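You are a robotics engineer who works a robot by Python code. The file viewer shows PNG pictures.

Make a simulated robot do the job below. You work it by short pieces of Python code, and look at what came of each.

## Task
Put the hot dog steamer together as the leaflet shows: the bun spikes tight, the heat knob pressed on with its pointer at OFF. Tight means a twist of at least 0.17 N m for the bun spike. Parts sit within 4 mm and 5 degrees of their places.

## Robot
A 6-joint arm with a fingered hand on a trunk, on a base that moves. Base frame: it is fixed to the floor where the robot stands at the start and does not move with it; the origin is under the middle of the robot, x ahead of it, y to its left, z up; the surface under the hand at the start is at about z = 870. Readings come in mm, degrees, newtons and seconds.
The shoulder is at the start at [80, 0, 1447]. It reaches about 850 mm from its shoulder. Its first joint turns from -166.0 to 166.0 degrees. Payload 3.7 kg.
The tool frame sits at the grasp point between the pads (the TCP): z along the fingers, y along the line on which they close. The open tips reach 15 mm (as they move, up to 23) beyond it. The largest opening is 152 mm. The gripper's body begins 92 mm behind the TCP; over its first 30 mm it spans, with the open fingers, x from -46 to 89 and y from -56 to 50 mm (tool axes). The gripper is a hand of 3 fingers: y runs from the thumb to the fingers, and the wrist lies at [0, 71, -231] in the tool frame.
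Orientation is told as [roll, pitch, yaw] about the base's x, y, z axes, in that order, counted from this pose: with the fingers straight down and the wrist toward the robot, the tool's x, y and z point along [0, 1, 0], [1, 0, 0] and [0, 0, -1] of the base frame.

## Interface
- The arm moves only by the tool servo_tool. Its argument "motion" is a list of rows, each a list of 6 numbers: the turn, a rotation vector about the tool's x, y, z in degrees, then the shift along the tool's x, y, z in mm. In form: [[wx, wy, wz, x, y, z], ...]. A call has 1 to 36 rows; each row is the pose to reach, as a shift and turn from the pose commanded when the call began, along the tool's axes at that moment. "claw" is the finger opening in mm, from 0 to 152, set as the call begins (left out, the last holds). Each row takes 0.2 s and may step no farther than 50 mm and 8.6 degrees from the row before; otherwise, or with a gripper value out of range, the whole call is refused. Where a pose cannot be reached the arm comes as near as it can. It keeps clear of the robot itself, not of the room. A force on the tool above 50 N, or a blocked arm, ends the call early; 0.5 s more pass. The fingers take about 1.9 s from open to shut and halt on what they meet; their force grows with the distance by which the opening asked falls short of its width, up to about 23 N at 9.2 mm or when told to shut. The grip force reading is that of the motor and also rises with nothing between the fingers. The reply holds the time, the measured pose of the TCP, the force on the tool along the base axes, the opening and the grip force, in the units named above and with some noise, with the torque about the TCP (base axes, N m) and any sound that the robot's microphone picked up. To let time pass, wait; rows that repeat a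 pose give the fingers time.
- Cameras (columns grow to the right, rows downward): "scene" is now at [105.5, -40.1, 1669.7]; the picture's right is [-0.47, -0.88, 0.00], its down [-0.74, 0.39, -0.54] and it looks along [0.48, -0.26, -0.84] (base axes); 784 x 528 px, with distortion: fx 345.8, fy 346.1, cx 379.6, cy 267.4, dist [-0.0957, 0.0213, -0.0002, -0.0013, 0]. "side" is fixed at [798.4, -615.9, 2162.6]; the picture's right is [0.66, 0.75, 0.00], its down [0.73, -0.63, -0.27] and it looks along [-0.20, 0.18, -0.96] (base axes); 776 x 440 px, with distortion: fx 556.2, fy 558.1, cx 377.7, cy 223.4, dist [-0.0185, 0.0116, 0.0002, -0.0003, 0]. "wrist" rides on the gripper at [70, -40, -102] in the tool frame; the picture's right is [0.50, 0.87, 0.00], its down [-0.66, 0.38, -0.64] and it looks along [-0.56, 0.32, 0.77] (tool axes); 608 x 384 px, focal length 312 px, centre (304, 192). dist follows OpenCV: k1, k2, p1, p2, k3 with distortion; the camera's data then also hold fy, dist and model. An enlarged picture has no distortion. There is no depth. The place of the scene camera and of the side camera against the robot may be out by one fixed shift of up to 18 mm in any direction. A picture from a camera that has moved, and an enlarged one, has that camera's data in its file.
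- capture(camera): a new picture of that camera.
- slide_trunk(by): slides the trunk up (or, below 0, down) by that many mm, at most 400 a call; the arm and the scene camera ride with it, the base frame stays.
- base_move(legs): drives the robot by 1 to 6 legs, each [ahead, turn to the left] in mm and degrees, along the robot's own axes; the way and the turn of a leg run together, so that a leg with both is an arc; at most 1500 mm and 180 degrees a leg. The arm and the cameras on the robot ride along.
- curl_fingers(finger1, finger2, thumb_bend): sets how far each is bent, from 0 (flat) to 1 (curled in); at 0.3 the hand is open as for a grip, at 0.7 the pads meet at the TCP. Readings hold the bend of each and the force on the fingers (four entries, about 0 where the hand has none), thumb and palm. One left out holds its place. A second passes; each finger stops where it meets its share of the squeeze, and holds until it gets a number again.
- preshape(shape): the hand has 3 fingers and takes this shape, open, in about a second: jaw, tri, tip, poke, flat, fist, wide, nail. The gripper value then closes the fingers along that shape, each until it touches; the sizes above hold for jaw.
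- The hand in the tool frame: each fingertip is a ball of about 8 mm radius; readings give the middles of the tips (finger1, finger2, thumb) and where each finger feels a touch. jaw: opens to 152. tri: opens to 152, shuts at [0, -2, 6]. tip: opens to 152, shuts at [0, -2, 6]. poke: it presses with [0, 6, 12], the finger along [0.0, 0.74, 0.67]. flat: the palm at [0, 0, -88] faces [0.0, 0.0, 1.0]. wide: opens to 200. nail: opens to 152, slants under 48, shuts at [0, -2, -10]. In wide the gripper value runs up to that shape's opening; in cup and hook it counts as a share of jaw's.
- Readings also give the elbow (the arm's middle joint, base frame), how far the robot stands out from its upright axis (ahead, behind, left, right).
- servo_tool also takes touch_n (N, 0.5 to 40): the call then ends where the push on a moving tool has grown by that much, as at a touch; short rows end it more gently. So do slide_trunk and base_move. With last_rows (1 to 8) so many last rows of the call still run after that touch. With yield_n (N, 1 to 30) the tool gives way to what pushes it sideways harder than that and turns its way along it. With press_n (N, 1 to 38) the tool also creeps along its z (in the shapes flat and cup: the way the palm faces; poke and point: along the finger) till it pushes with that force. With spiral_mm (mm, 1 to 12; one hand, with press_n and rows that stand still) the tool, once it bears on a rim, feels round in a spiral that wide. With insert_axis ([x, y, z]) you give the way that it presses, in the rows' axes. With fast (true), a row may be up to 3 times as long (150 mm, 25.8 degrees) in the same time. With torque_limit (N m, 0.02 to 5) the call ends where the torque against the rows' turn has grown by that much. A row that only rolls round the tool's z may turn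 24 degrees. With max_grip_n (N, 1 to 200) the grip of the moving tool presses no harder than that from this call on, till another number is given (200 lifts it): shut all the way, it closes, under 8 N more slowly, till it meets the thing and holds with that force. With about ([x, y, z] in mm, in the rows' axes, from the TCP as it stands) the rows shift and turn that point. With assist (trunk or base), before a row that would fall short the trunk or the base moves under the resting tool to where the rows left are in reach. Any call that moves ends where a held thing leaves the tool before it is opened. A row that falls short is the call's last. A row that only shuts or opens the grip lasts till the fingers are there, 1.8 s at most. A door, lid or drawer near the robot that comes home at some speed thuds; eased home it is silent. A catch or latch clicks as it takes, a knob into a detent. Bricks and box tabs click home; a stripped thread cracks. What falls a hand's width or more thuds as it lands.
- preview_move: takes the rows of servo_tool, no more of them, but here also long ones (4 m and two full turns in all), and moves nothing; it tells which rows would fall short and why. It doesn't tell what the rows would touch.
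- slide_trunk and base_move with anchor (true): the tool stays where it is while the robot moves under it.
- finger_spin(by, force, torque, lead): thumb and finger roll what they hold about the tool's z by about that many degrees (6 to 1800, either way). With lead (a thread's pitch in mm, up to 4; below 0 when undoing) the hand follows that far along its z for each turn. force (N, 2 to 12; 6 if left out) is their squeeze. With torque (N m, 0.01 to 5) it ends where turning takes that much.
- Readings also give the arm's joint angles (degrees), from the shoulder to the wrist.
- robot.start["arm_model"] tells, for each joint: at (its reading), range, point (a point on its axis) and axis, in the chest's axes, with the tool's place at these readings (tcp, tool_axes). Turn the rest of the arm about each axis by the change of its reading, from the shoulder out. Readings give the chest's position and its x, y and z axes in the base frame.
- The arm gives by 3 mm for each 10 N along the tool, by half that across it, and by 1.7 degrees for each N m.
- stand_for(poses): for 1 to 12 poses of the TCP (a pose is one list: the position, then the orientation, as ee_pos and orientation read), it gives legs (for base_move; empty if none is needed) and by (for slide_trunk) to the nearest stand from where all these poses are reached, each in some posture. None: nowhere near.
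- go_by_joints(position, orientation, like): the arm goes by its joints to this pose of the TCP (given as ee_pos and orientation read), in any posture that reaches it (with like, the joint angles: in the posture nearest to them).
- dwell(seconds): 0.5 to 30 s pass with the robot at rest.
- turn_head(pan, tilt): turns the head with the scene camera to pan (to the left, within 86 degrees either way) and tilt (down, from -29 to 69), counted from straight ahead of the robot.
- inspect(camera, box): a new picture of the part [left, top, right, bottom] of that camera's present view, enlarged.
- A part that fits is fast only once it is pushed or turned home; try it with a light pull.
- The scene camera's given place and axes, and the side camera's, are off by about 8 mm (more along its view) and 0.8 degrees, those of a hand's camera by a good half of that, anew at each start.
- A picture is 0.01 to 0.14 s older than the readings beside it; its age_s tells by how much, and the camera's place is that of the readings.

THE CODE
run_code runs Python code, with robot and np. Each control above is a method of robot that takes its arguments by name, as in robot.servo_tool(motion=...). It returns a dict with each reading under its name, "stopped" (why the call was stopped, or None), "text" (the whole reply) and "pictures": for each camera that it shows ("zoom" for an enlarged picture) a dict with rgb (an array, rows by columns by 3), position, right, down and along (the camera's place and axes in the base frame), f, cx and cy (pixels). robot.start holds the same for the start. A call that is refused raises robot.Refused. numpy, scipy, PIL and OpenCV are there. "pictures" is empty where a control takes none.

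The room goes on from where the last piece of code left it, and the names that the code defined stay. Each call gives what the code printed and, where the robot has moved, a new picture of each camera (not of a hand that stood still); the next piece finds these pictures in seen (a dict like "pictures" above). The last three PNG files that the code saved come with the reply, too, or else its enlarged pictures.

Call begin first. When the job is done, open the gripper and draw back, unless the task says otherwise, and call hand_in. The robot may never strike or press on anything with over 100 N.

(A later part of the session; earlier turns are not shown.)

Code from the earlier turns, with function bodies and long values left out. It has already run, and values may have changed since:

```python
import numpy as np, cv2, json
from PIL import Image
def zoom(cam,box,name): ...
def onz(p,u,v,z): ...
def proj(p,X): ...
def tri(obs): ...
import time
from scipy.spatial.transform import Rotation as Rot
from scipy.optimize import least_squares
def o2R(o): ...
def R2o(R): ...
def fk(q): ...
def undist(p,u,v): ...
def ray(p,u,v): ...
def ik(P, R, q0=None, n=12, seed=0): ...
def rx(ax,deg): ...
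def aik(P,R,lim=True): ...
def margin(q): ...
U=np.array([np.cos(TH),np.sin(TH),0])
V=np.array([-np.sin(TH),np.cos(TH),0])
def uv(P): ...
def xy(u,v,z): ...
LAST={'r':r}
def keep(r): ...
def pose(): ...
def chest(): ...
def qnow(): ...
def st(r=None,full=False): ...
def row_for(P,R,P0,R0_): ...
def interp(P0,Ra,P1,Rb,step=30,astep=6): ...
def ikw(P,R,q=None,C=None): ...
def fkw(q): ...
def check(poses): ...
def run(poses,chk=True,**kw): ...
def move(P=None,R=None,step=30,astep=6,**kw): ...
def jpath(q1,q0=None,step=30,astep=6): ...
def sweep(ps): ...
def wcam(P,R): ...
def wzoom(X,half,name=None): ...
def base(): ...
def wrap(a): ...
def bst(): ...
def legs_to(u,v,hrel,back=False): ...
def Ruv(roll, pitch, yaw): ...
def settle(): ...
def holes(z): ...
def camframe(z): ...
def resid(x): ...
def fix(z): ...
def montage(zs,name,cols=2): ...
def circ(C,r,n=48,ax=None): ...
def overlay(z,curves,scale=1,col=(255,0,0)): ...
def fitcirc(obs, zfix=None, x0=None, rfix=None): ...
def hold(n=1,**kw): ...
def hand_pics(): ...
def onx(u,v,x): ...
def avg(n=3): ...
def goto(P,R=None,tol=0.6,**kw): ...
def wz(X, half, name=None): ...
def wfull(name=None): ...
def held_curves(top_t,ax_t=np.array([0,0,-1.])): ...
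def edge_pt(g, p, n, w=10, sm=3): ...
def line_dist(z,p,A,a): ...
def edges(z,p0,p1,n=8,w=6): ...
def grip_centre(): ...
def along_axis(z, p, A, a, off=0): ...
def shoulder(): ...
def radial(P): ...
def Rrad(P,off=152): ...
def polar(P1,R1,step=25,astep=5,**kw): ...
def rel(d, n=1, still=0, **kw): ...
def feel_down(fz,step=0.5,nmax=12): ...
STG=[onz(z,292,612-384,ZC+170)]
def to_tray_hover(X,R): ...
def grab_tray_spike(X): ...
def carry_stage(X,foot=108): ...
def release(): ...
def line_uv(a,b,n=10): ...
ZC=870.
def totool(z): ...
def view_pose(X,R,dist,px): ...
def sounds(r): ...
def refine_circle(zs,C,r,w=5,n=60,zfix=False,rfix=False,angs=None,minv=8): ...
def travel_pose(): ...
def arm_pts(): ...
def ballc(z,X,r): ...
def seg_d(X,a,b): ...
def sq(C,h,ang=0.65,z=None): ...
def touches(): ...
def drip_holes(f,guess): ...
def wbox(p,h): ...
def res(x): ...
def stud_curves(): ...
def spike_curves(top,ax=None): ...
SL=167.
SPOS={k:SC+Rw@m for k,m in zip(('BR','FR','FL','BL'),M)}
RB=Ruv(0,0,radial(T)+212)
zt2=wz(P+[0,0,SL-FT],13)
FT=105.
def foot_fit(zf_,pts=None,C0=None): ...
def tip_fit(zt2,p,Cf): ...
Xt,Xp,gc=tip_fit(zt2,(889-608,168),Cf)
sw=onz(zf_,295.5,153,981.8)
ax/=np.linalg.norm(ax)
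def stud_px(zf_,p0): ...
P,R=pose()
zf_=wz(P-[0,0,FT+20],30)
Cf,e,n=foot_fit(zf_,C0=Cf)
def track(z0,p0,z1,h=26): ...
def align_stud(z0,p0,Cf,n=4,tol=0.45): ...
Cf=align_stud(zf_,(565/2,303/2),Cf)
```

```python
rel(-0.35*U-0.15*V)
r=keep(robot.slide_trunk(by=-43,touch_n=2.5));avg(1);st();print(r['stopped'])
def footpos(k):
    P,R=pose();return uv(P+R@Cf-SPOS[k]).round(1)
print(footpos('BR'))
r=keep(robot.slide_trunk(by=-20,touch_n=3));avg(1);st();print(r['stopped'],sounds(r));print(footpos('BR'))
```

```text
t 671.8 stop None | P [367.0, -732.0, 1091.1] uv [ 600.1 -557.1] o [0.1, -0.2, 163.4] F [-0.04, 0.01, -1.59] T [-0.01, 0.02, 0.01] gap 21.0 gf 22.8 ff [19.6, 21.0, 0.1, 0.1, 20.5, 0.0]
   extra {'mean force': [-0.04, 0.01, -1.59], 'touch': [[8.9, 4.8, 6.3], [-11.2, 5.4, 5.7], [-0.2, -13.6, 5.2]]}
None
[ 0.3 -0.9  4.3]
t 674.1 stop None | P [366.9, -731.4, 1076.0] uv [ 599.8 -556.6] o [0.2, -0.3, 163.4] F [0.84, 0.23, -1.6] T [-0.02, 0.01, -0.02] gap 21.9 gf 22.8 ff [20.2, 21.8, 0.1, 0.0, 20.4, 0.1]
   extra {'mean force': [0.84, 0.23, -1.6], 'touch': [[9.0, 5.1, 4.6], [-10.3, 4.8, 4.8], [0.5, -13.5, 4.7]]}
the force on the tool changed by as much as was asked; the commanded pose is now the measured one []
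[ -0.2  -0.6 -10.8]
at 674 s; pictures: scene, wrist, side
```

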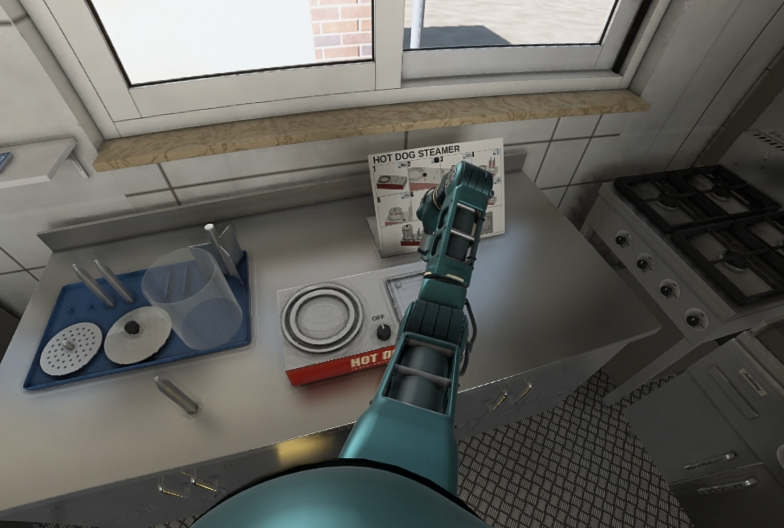

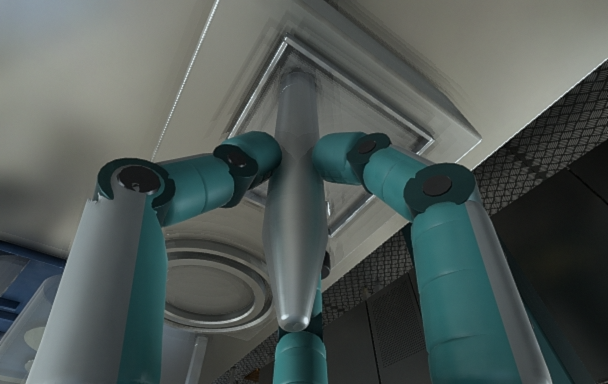

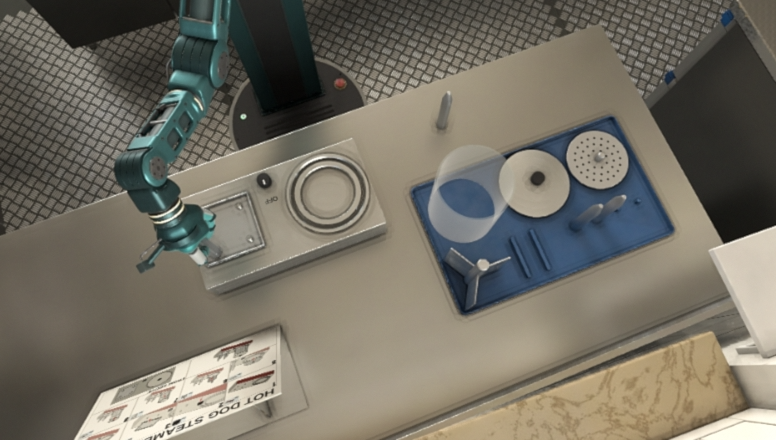

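```python
feel_down(0.5,nmax=5);print(footpos('BR'))
P,R=pose();zA=wz(P-[0,0,FT],26)
r=keep(robot.finger_spin(by=360,force=8,lead=1.25,torque=0.12));print(r['text'])
avg(2);st();P,R=pose()
zB=wz(P-[0,0,FT],26)
montage([zA,zB],'a.png')
```

```text
z 1076.0 [0.33, 0.58, -2.05] [-0.02, 0.005, -0.025]
  z 1075.9 [-0.04, 0.4, -0.14] [-0.01, -0.005, 0.015]
  z 1075.9 [1.48, -1.19, 2.54] [-0.035, -0.005, -0.005]
[ -0.   -0.4 -10.9]
t: 745.0
ee_pos: [369.2, -730.7, 1073.1]
orientation: [-1.5, 0.1, 163.4]
wrist_force: [0.2, 0.4, -0.4]
mean force: [-0.15, 0.35, -0.47]
wrist_torque: [-0.01, -0.01, -0.02]
finger_gap: 28.6
grasp_force: 0.0
shape: tip
bend: [0.63, 0.62, 0.63]
finger forces: [0.0, 0.1, 0.0, 0.0, 0.0, 0.0]
fingertips: [[18.9, 11.5, 5.5], [-20.7, 12.1, 6.0], [0.1, -22.8, 6.8]]
joint angles: [33.0, 51.3, 0.0, 62.0, 23.9, -80.7, 147.0]
elbow: [144.3, -511.0, 1232.7]
trunk travel left (down, up): [-778.0, 62.0]
robot x, y, heading: [-103.3, -248.8, -20.2]
stands out: [673.0, 268.0, 304.0, 382.0]
chest position: [-99.8, -254.5, 1416.7]
chest axes: [[0.9386, -0.345, 0.0], [0.345, 0.9386, 0.0001], [0.0, -0.0001, 1.0]]
head pan, tilt: [-15.0, 50.1]
fingers rolled: 270.0
strokes: 9
t 746.1 stop None | P [369.2, -730.7, 1073.0] uv [ 601.7 -555.1] o [-1.5, 0.1, 163.4] F [0.08, 0.07, 0.29] T [0.015, -0.005, 0.015] gap 28.6 gf 0.1 ff [0.0, 0.0, 0.0, 0.1, 0.0, 0.0]
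   extra {'mean force': [0.08, 0.07, 0.29]}
at 746 s; pictures: scene, wrist, side, a.png
```

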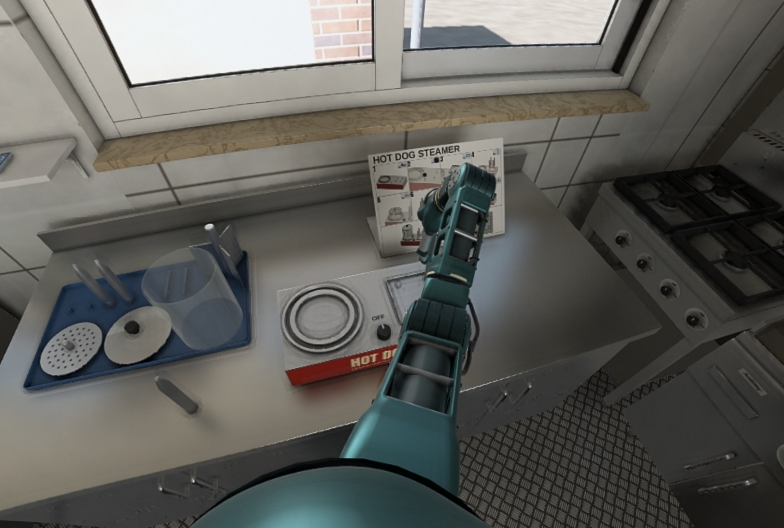

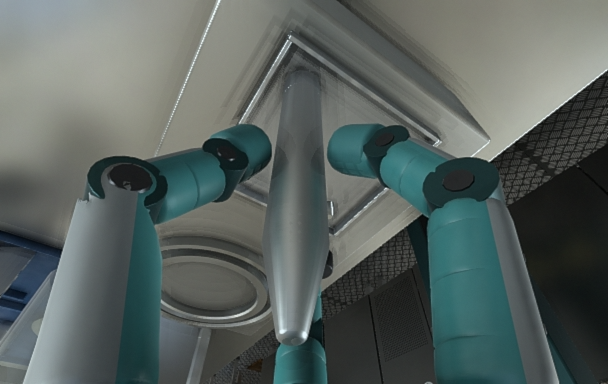

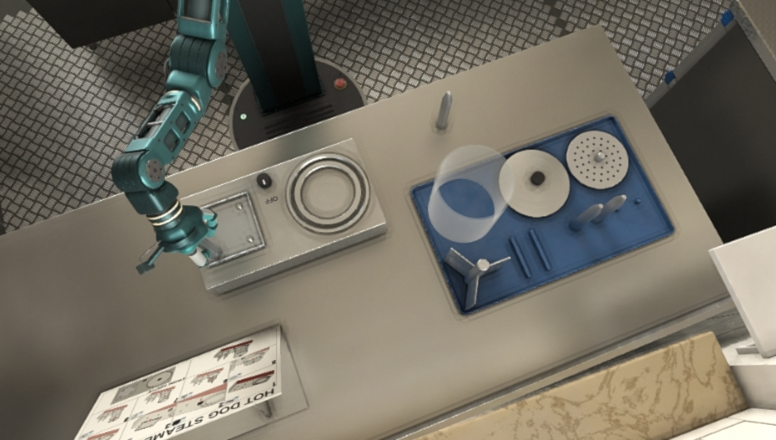

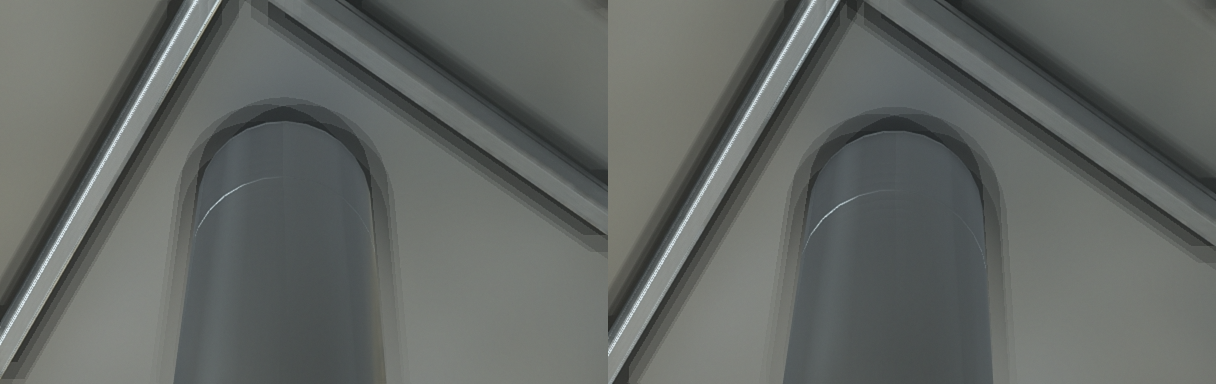

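```python
print({k:v for k,v in r.items() if k not in robot.start or k=='stopped'})
def spike_meas(k,name='a.png',guess=None):
    P,R=pose();top=np.r_[SPOS[k][:2],guess or 1137]
    z1=wz(top,13);z2=wz(np.r_[SPOS[k][:2],970],26)
    montage([overlay(z1,[circ(top,3.2),circ(top-[0,0,32],12)]),overlay(z2,[circ(np.r_[top[:2],966],12.1),circ(top-[0,0,SL],12.1)])],name)
    return z1,z2
z1,z2=spike_meas('BR')
```

```text
{'stopped': None, 'mean force': [-0.15, 0.35, -0.47], 'fingers rolled': 270.0, 'strokes': 9}
at 746 s; pictures: a.png
```

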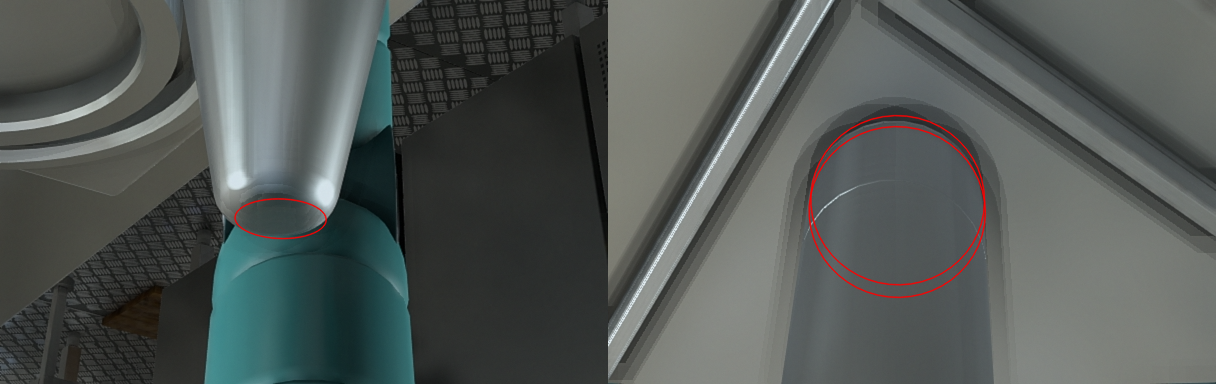

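```python
def spin_info(r): print({k:v for k,v in r.items() if k not in robot.start or k=='stopped'},'t',r['t'],r['ee_pos'],r['orientation'],sounds(r))
hold(3,claw=36)
st(goto(np.r_[SPOS['BR'][:2],1075],RB,tol=1))
t0=time.time()
r=keep(robot.finger_spin(by=1200,force=8,lead=1.25,torque=0.12));spin_info(r);print(time.time()-t0)
avg(1);z1,z2=spike_meas('BR')
```

```text
t 749.1 stop None | P [368.13, -729.8, 1074.9] uv [ 600.4 -554.7] o [0.0, 0.1, 163.4] F [-0.05, -0.01, -0.06] T [0.0, 0.01, 0.01] gap 36.9 gf 0.1 ff [0.0, 0.0, 0.0, 0.0, 0.0, 0.1]
   extra {'mean force': [-0.05, -0.01, -0.06]}
{'stopped': None, 'mean force': [0.33, 0.28, -0.03], 'fingers rolled': 240.0, 'strokes': 8} t 810.0 [367.7, -729.3, 1072.0] [-1.4, 0.9, 162.8] []
73.76179838180542
at 811 s; pictures: scene, wrist, side, a.png
```

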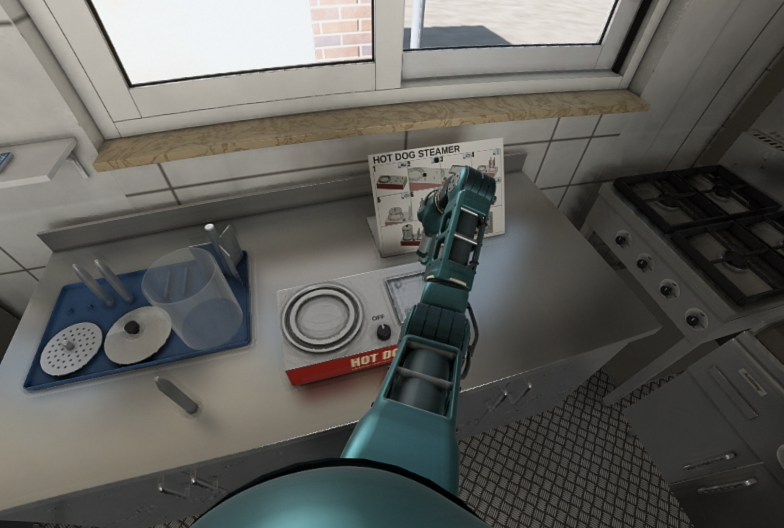

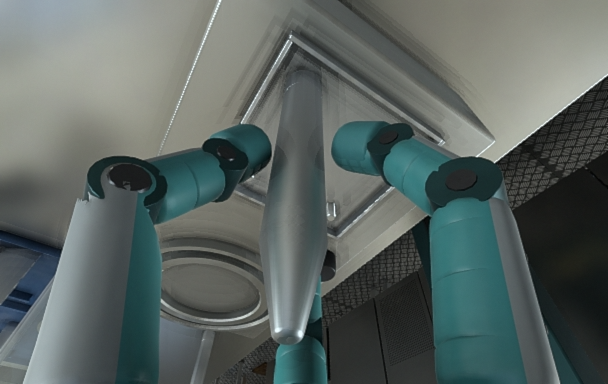

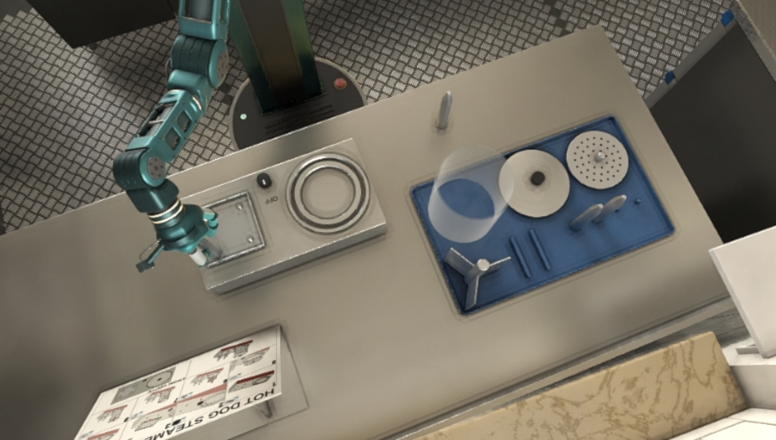

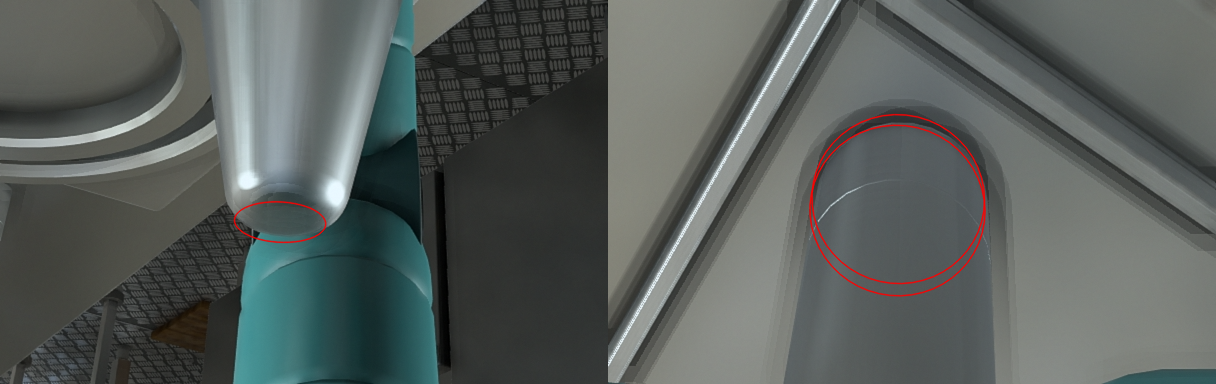

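```python
def tip_h(k,guess=1136):
    top=np.r_[SPOS[k][:2],guess];z1=wz(top,13)
    g=cv2.GaussianBlur(z1['rgb'].astype(np.float32),(0,0),1.0)
    return z1
LOG=[]
for i in range(3):
    hold(3,claw=36);goto(np.r_[SPOS['BR'][:2],1073],RB,tol=1)
    LOG.append(spike_meas('BR','x.png',1135)[0])
    r=keep(robot.finger_spin(by=1200,force=8,lead=1.25,torque=0.12));spin_info(r)
    if r['stopped']: break
hold(3,claw=36);goto(np.r_[SPOS['BR'][:2],1073],RB,tol=1);LOG.append(spike_meas('BR','x.png',1135)[0])
montage([overlay(z_,[circ(np.r_[SPOS['BR'][:2],1135],3.2)]) for z_ in LOG],'a.png')
```

```text
{'stopped': None, 'mean force': [0.32, 0.21, 0.13], 'fingers rolled': 270.0, 'strokes': 9} t 884.1 [369.2, -729.1, 1068.1] [-1.2, 0.1, 162.8] []
{'stopped': None, 'mean force': [-0.42, -0.48, -0.06], 'fingers rolled': 270.0, 'strokes': 9} t 957.6 [371.1, -730.6, 1068.1] [-1.1, 0.6, 162.8] []
{'stopped': 'the twist at the wrist rose to the torque asked for', 'mean force': [0.24, -0.08, -0.26], 'fingers rolled': 126.0, 'strokes': 5} t 1004.4 [368.7, -729.9, 1070.5] [-0.9, 0.4, -178.7] []
at 1012 s; pictures: scene, wrist, side, x.png, a.png
```

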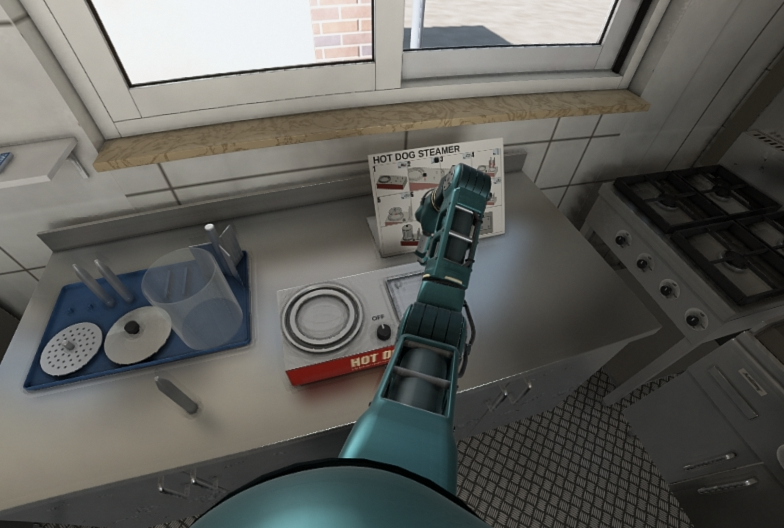

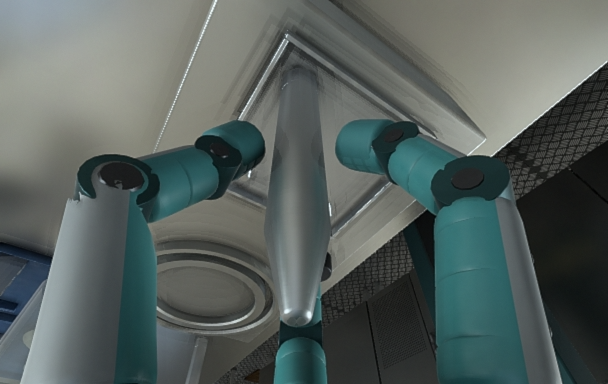

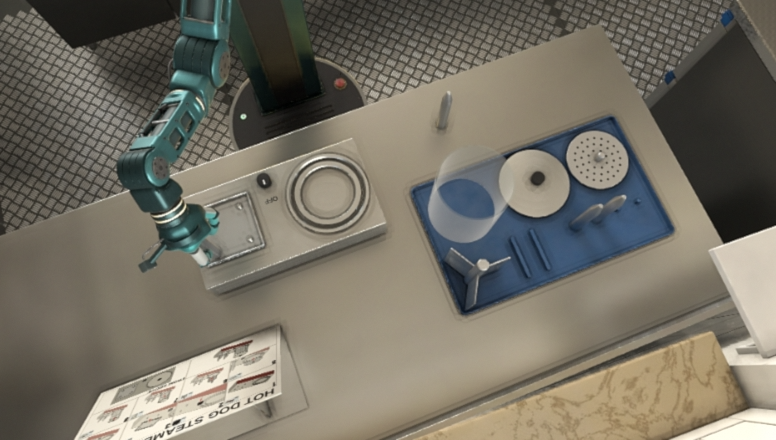

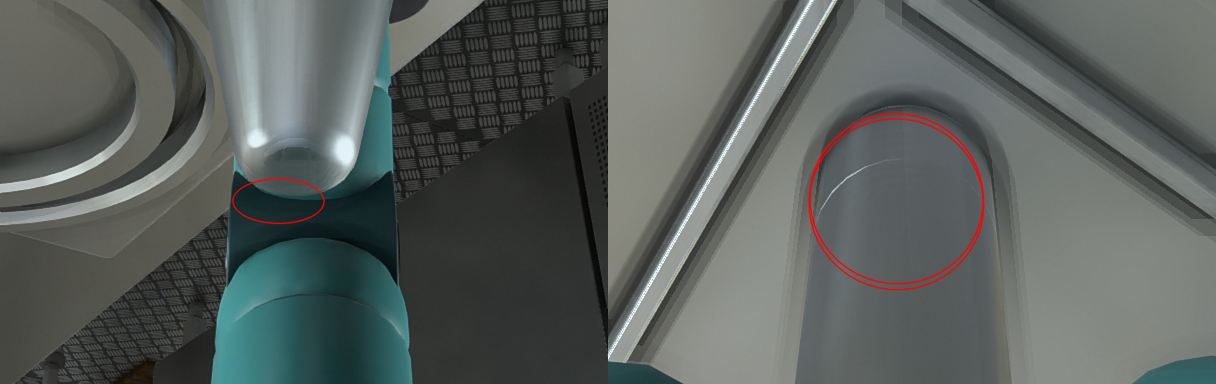

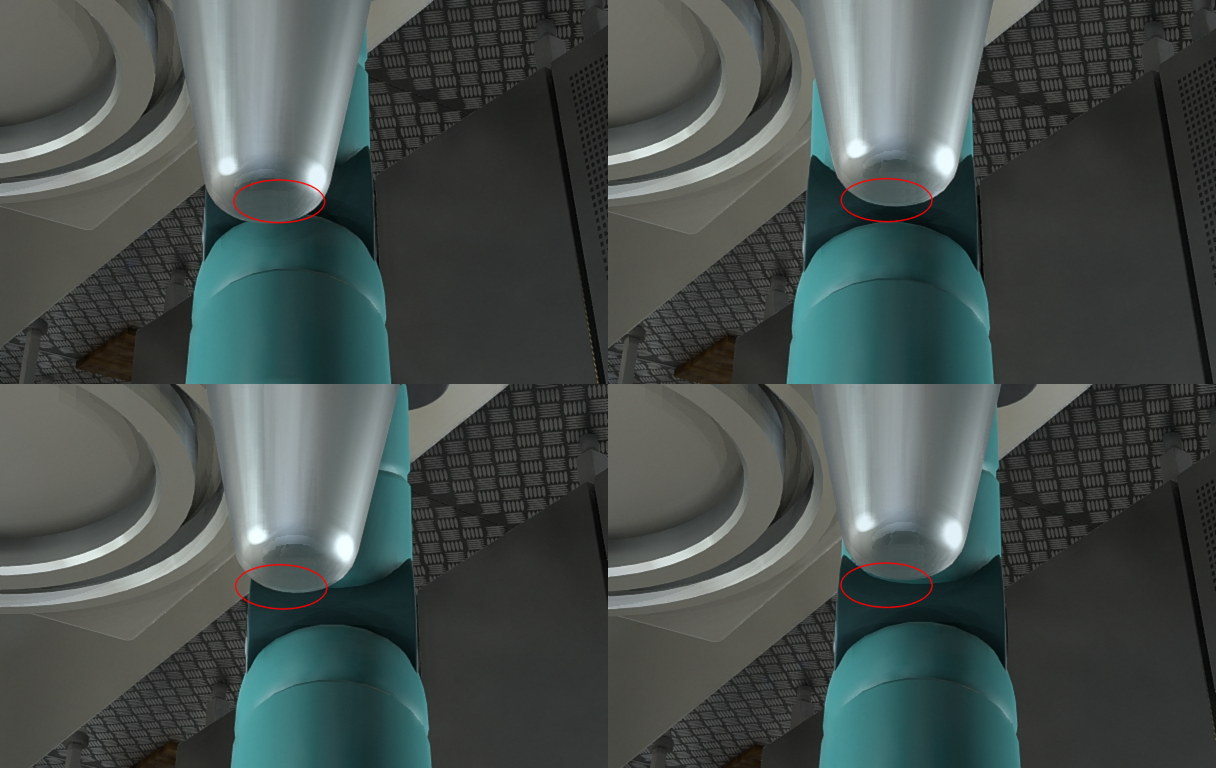

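```python
def tz(n=5):
    rs=[robot.dwell(seconds=0.5) for _ in range(n)];keep(rs[-1])
    return float(np.mean([x['wrist_torque'][2] for x in rs])),np.mean([x['mean force'] for x in rs],0).round(1),[s for x in rs for s in sounds(x)]
def tighten(target=0.25,step=2.0,nmax=12):
    t0,_,_=tz(8);print('zero',round(t0,3))
    hold(3,claw=0,max_grip_n=6);hold(12,claw=0,max_grip_n=200)
    t,F,s=tz();print('gripped',round(t-t0,3),F,LAST['r']['grasp_force'],LAST['r']['finger_gap'])
    tot=0
    for i in range(nmax):
        stp=step if t-t0<0.15 else step/2
        r=keep(robot.servo_tool(motion=[[0,0,stp/2,0,0,0],[0,0,stp,0,0,0]],torque_limit=0.3));tot+=stp
        t,F,s=tz();print(tot,'yaw',LAST['r']['orientation'][2],'Tz',round(t-t0,3),F,r['stopped'],sounds(r)+s)
        if t-t0>target or r['stopped']: break
    return t-t0
st(goto(np.r_[SPOS['BR'][:2],1073],Rot.from_euler('z',12,degrees=True).as_matrix()@RB,tol=0.8))
tighten()
```

```text
t 1018.3 stop None | P [369.3, -730.3, 1073.6] uv [ 601.7 -554.7] o [-0.1, -0.1, 175.3] F [-0.01, -0.19, 0.07] T [0.01, 0.013, 0.023] gap 33.9 gf 0.1 ff [0.0, 0.0, 0.0, 0.0, 0.0, 0.0]
   extra {'mean force': [-0.01, -0.19, 0.07]}
zero 0.005
gripped -0.011 [1.9 0.3 0. ] 23.1 17.6
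2.0 yaw 173.6 Tz 0.089 [ 0.8 -0.2  0. ] None []
4.0 yaw 171.6 Tz 0.129 [ 3.  -1.8  0.2] None []
6.0 yaw 169.7 Tz 0.129 [ 2.7 -2.   0. ] None []
8.0 yaw 167.6 Tz 0.163 [ 2.5 -2.9  0.1] None []
9.0 yaw 166.7 Tz 0.165 [ 2.8 -2.1  0.1] None []
10.0 yaw 165.7 Tz 0.153 [ 2.1 -3.  -0.2] None []
11.0 yaw 164.8 Tz 0.161 [ 0.4 -2.5 -0.1] None []
12.0 yaw 163.5 Tz 0.177 [ 0.1 -2.7  0. ] None []
13.0 yaw 162.9 Tz 0.177 [ 1.8 -2.5  0.1] None []
14.0 yaw 161.8 Tz 0.171 [ 1.5 -3.7  0. ] None []
15.0 yaw 160.7 Tz 0.199 [ 1.4 -3.8 -0. ] None []
16.0 yaw 160.0 Tz 0.193 [ 2.2 -2.8 -0.1] None []
at 1071 s; pictures: scene, wrist, side
```

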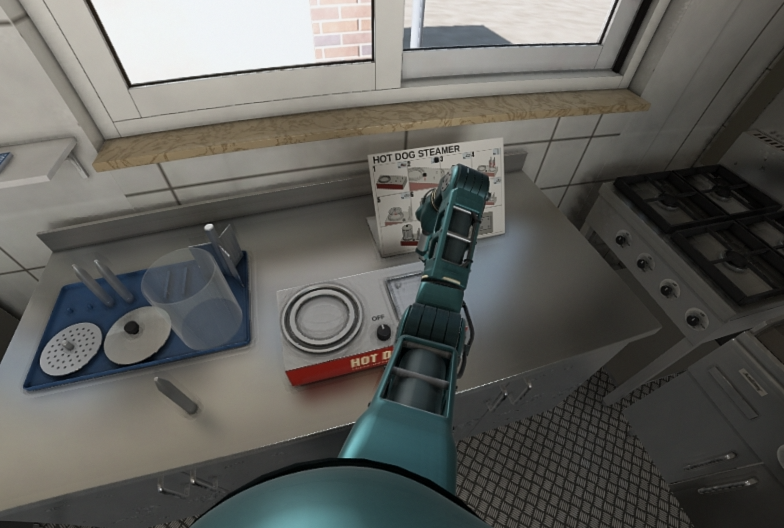

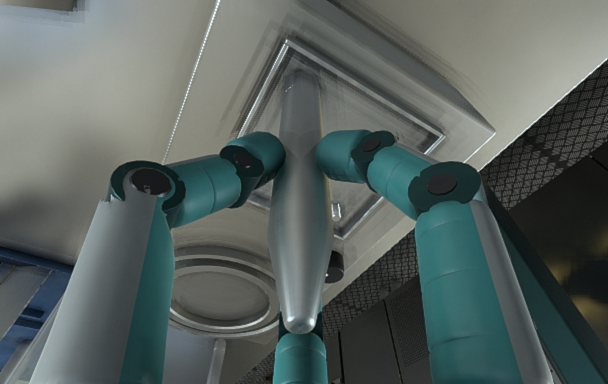

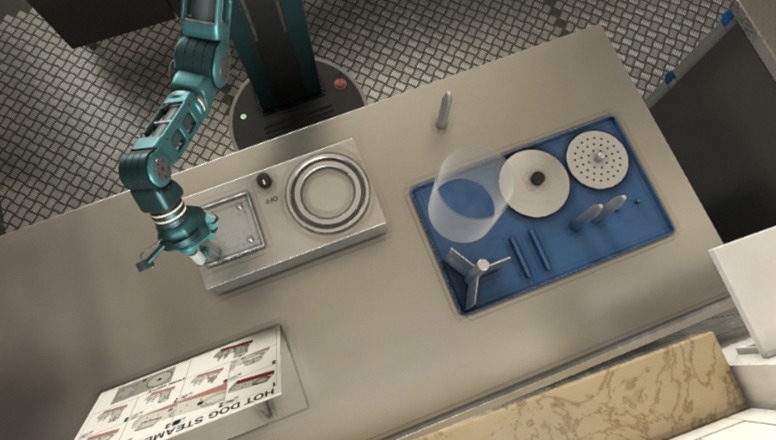

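```python
def turn_on(target=0.25,t0=0.0,step=3.0,nmax=8):
    for i in range(nmax):
        P,R=pose()
        if ikw(P,R@Rot.from_euler('z',step+2,degrees=True).as_matrix()) is None or abs(qnow()[5])>168: print('joint limit');return False
        r=keep(robot.servo_tool(motion=[[0,0,step/2,0,0,0],[0,0,step,0,0,0]],torque_limit=0.3))
        t,F,s=tz(4);print('yaw',LAST['r']['orientation'][2],'Tz',round(t-t0,3),F,r['stopped'],sounds(r)+s)
        if t-t0>target or r['stopped']: return True
    return False
print(turn_on(),qnow())
print(tz(8))
```

```text
yaw 156.8 Tz 0.227 [ 1.5 -3.9  0. ] None []
yaw 153.8 Tz 0.235 [ 1.7 -3.7 -0.1] None []
yaw 150.8 Tz 0.245 [ 0.  -2.7  0.1] None []
yaw 148.0 Tz 0.245 [ 2.2 -2.5  0.2] None []
yaw 145.1 Tz 0.27 [ 1.9 -2.9  0.1] None []
True [ 30.3  48.4  68.2  10.3 -77.8 165.8]
(0.2975, array([ 2. , -3.1,  0. ]), [])
at 1090 s; pictures: scene, wrist, side
```

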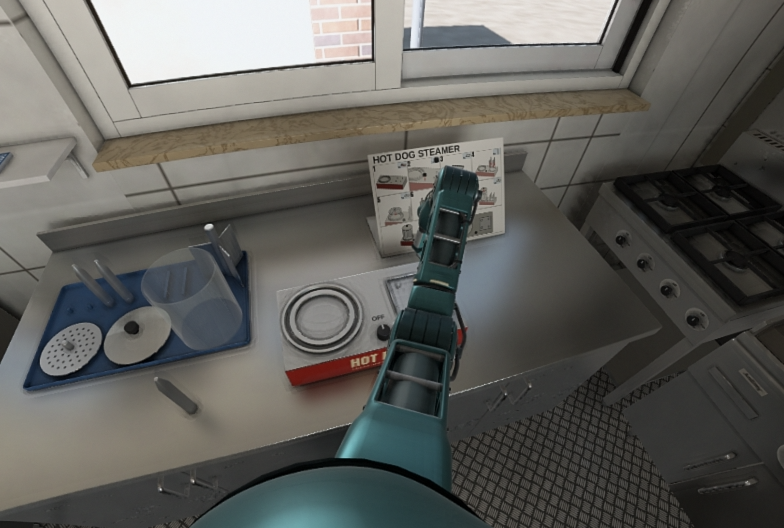

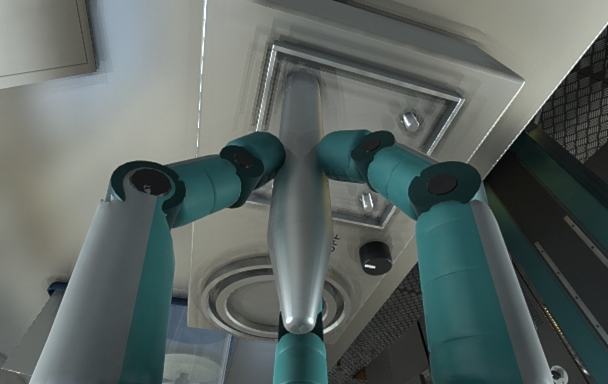

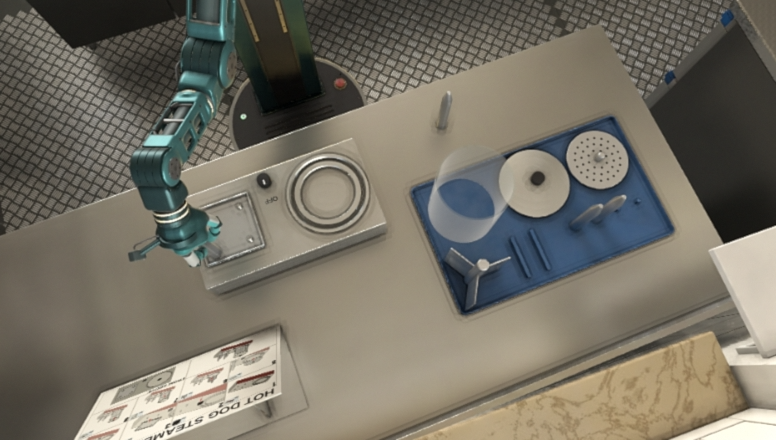

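```python
def let_go_up(z=1185):
    hold(3,claw=0,max_grip_n=4);r=hold(4,claw=36);avg(1);st()
    r=keep(robot.slide_trunk(by=float(1478-chest()[0][2]),touch_n=3));assert not r['stopped'],r['stopped']
    P,R=pose();r=move(np.r_[P[:2],z],step=8,touch_n=4);st(r);assert not r['stopped']
let_go_up()
hold(3,claw=46)
S2=np.r_[STG[1][:2],ZC+SL]
T=xy(560,-250,1150);st(polar(T,Rrad(T,205)))
T=S2+[0,0,45];RB=Rrad(T,203)
st(polar(T+[0,0,10],RB))
st(goto(T,RB,tol=1))
def look_spike(X):
    z=wz(X-[0,0,50],70)
    Image.fromarray(overlay(z,spike_curves(X),2)).save('a.png');return z
z=look_spike(S2)
```

```text
t 1093.9 stop None | P [369.7, -730.6, 1072.3] uv [ 602.1 -554.9] o [-0.1, -0.1, 144.2] F [0.36, 0.35, 0.17] T [0.01, 0.0, -0.01] gap 34.2 gf 0.1 ff [0.1, 0.1, 0.1, 0.0, 0.1, 0.0]
   extra {'mean force': [0.36, 0.35, 0.17]}
t 1100.7 stop None | P [369.1, -730.7, 1183.7] uv [ 601.6 -555.2] o [-0.1, -0.1, 144.2] F [-0.1, -0.6, -0.2] T [0.01, 0.0, -0.02] gap 34.2 gf 0.0 ff [0.0, 0.1, 0.0, 0.0, 0.0, 0.0]
   extra {"joints allow a turn about the tool's z of": [0.0, -70.0]}
t 1105.3 stop None | P [435.5, -429.1, 1150.6] uv [ 558.2 -249.4] o [-0.1, -0.1, -172.3] F [0.3, 0.4, -0.5] T [0.05, 0.0, 0.0] gap 44.7 gf 0.1 ff [0.0, 0.0, 0.0, 0.0, 0.0, 0.0]
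   extra {"joints allow a turn about the tool's z of": [10.0, -40.0]}
t 1108.6 stop None | P [439.1, -115.9, 1090.7] uv [451.9  45.2] o [0.3, 0.0, -137.4] F [-0.8, -0.7, 0.1] T [0.02, 0.02, 0.0] gap 44.7 gf 0.1 ff [0.0, 0.1, 0.1, 0.0, 0.1, 0.0]
   extra {"joints allow a turn about the tool's z of": [10.0, -70.0]}
t 1114.4 stop None | P [437.8, -115.43, 1082.0] uv [450.5  45.2] o [0.2, 0.1, -137.53] F [-0.16, 0.01, 0.1] T [-0.007, -0.007, 0.0] gap 44.7 gf 0.1 ff [0.0, 0.0, 0.1, 0.0, 0.0, 0.0]
   extra {'mean force': [-0.16, 0.01, 0.1]}
at 1114 s; pictures: scene, wrist, side, a.png
```

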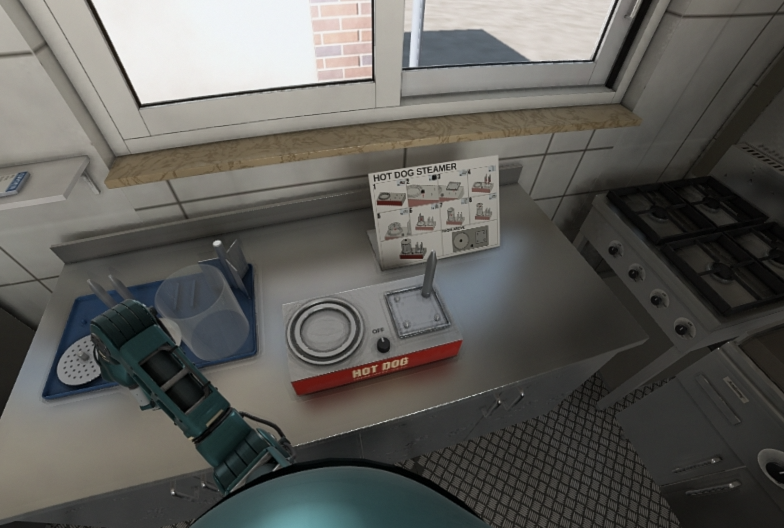

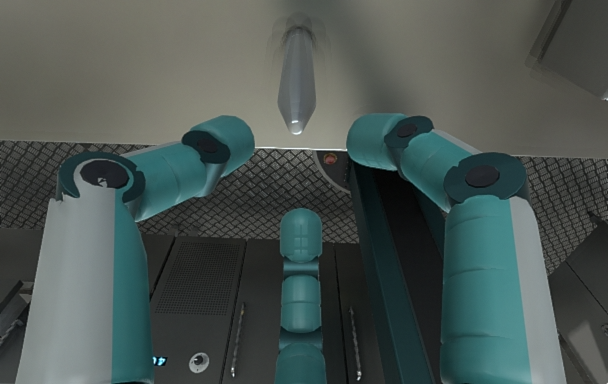

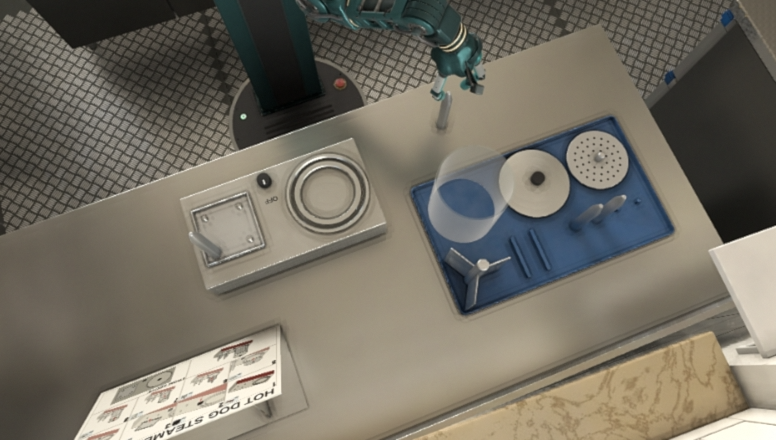

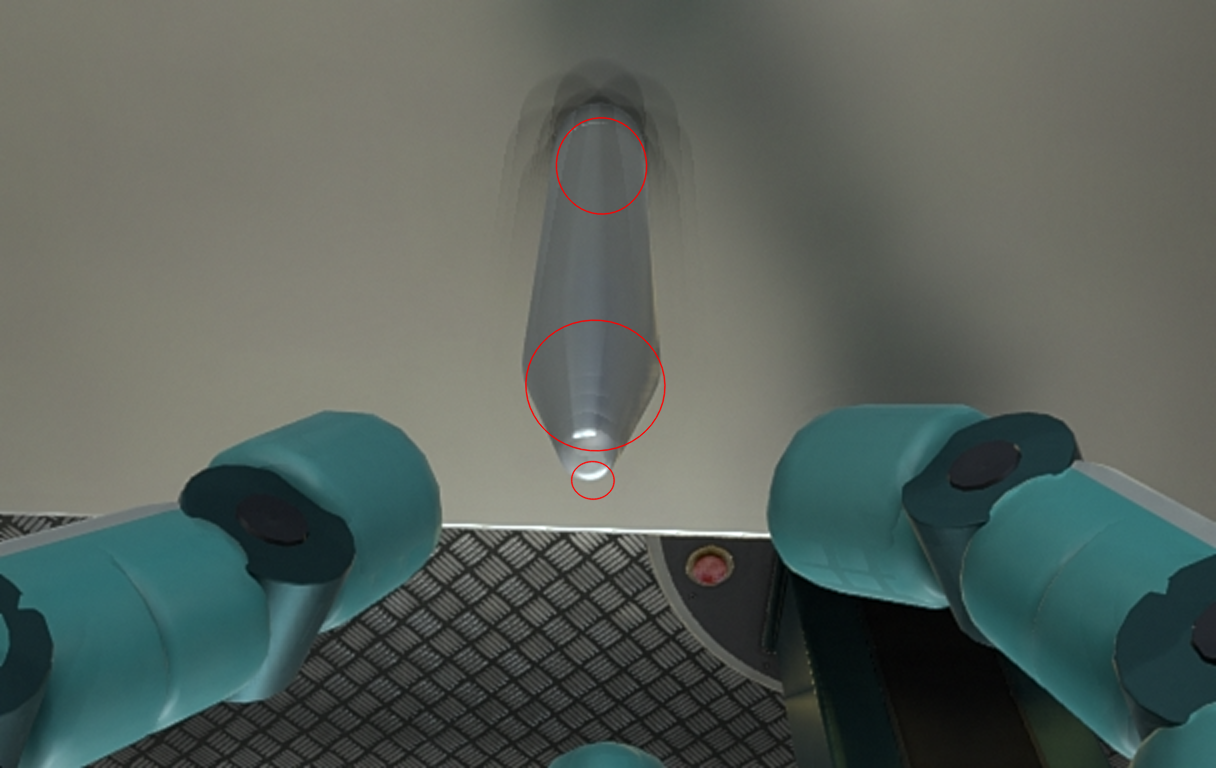

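```python
def grab_counter_spike(X,depth=46):
    P,R=pose();d=X-P;d[2]=0;rel(d,n=2);avg(1)
    r=keep(robot.slide_trunk(by=float(X[2]-depth-pose()[0][2]),touch_n=2));avg(1);assert not r['stopped']
    f1=wfull()
    hold(3,claw=0,max_grip_n=5);hold(10,claw=0,max_grip_n=200);avg(2);st()
    ft=pose()[0][2]-870.2;print('foot at',ft)
    r=keep(robot.slide_trunk(by=float(1478-chest()[0][2]),touch_n=8));st(r)
    return ft
def hover_stud(k,yaw,via):
    for u,v in via:
        T=xy(u,v,1030+FT);r=polar(T,Rrad(T,206),step=18);assert not r['stopped']
    T=SPOS[k]+[0,0,FT+56];R=Ruv(0,0,yaw)
    r=move(T,R,step=10,touch_n=5);assert not r['stopped'];avg(2);st();print(qnow())
    P,R=pose()
    zf_=wz(P-[0,0,FT+20],30);zt2=wz(P+[0,0,SL-FT],13)
    montage([zf_,zt2],'a.png');return zf_,zt2
S2=onz(z,590/2,462/2,ZC+SL);print(uv(S2))
FT=grab_counter_spike(S2)
zf_,zt2=hover_stud('BL',188,[(520,-100),(600,-380)])
```

```text
[ 453.71   46.87 1037.  ]
t 1127.3 stop None | P [440.8, -115.6, 990.85] uv [453.4  46.1] o [0.2, 0.1, -137.5] F [0.22, 0.03, -0.21] T [0.01, 0.025, 0.005] gap 19.3 gf 22.7 ff [20.3, 19.4, 0.0, 0.0, 20.9, 0.1]
   extra {'mean force': [0.22, 0.03, -0.21], 'touch': [[10.8, 6.1, 5.5], [-11.5, 6.6, 4.8], [0.6, -11.5, 5.4]]}
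foot at 120.64999999999998
t 1133.6 stop None | P [441.4, -116.2, 1078.6] uv [454.1  45.7] o [0.2, 0.1, -137.5] F [-0.2, -0.2, -1.2] T [0.01, -0.02, 0.01] gap 19.4 gf 23.3 ff [20.9, 20.8, 0.1, 0.1, 21.4, 0.1]
   extra {'touch': [[11.0, 6.2, 5.9], [-11.1, 6.8, 4.8], [-0.8, -11.2, 4.4]]}
t 1145.7 stop None | P [397.7, -653.95, 1157.95] uv [ 601.5 -473.3] o [-0.1, -0.3, 167.5] F [-0.11, -0.01, -1.78] T [-0.01, -0.015, 0.005] gap 19.2 gf 22.9 ff [21.3, 20.5, 0.1, 0.0, 20.5, 0.1]
   extra {'mean force': [-0.11, -0.01, -1.78], 'touch': [[11.3, 7.2, 6.4], [-10.7, 6.7, 5.2], [-0.1, -11.2, 5.6]]}
[ 25.   46.5  79.7  20.4 -91.2 154.2]
at 1146 s; pictures: scene, wrist, side, a.png
```

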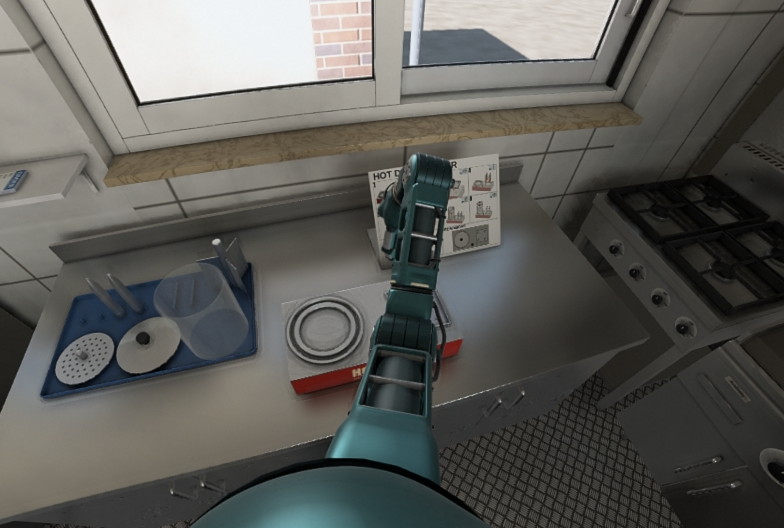

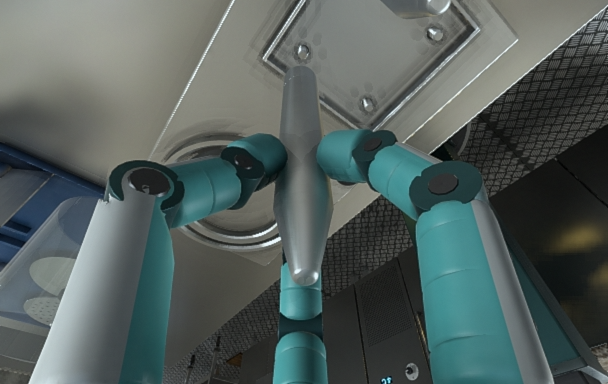

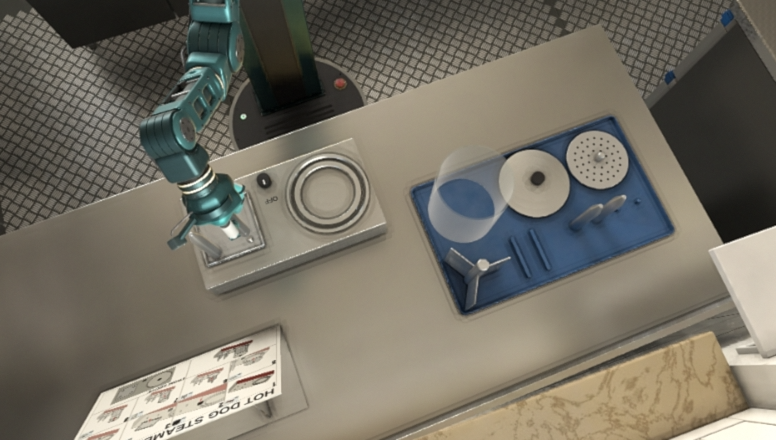

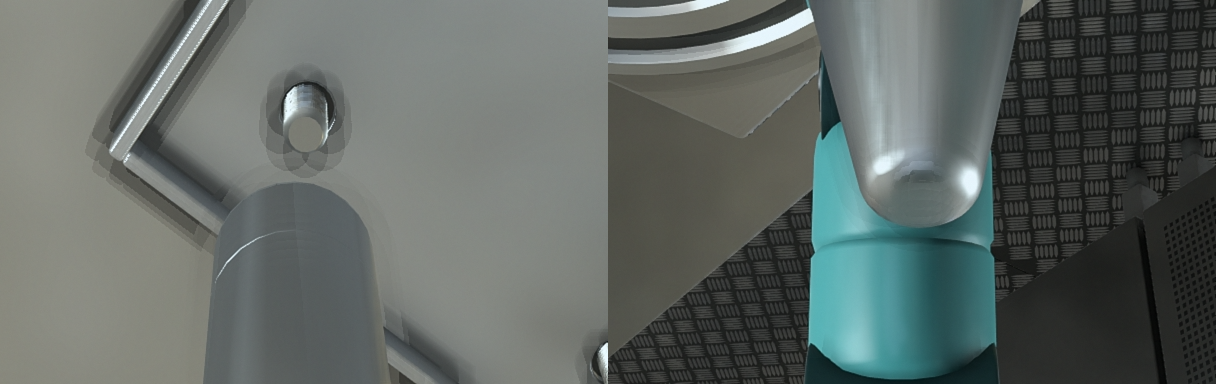

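```python
def put_on(k,pfoot,pstud,ptip):
    global Cf
    Cf,e,n=foot_fit(zf_,pfoot);print(Cf,e,n)
    Xt,Xp,gc=tip_fit(zt2,ptip,Cf);P,R=pose()
    ax=R@(Xt-Cf);ax/=np.linalg.norm(ax);print('tip',Xt,Xp,'lean deg (u,v)',np.degrees(uv(ax)[:2]))
    sw=onz(zf_,*pstud,981.8);e=sw-(P+R@Cf);e[2]=0;print('stud',uv(sw),uv(SPOS[k]),'off',uv(e))
    assert np.linalg.norm(ax[:2])<np.radians(2)
    rel(e,n=2,still=1);avg(1);P,R=pose()
    z1=wz(P-[0,0,FT+20],30);p1,v=track(zf_,pstud,z1);e=onz(z1,*p1,981.8)-(P+R@Cf);e[2]=0;print('off2',uv(e),v)
    if np.linalg.norm(e)>0.5: rel(e*0.5)
    r=keep(robot.slide_trunk(by=float(981.8+FT+4-P[2]),touch_n=2.5));avg(1);print(r['stopped'],footpos(k))
    if r['stopped']: return
    r=keep(robot.slide_trunk(by=-19,touch_n=3));avg(1);st();print(r['stopped'],sounds(r),footpos(k))
put_on('BL',[(216,240),(244,198),(295,183),(343,200),(370,242)],(305,134),(920-608,200))
```

```text
[ -0.32   0.26 120.65] 0.051443659456117174 17
tip [  1.57   1.99 -45.92] [  0.21   0.25 -46.35] lean deg (u,v) [-0.19 -0.78]
stud [ 600.46 -475.76  981.8 ] [ 600.35 -474.62  981.77] off [-0.12 -2.9   0.  ]
off2 [-0.18  0.64  0.  ] 0.9642657041549683
None [ 0.1 -2.6  3.9]
t 1154.7 stop None | P [397.6, -656.0, 1092.1] uv [ 602.2 -475.2] o [-0.1, -0.3, 167.5] F [0.24, 0.34, -1.86] T [0.0, 0.01, -0.01] gap 19.5 gf 23.5 ff [23.0, 21.1, 0.0, 0.1, 21.0, 0.1]
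   extra {'mean force': [0.24, 0.34, -1.86], 'touch': [[11.4, 5.7, 5.7], [-11.1, 7.1, 5.1], [0.0, -10.6, 5.7]]}
the force on the tool changed by as much as was asked; the commanded pose is now the measured one [] [  0.9  -0.2 -10.3]
at 1155 s; pictures: scene, wrist, side, 1076_zoom.png
```

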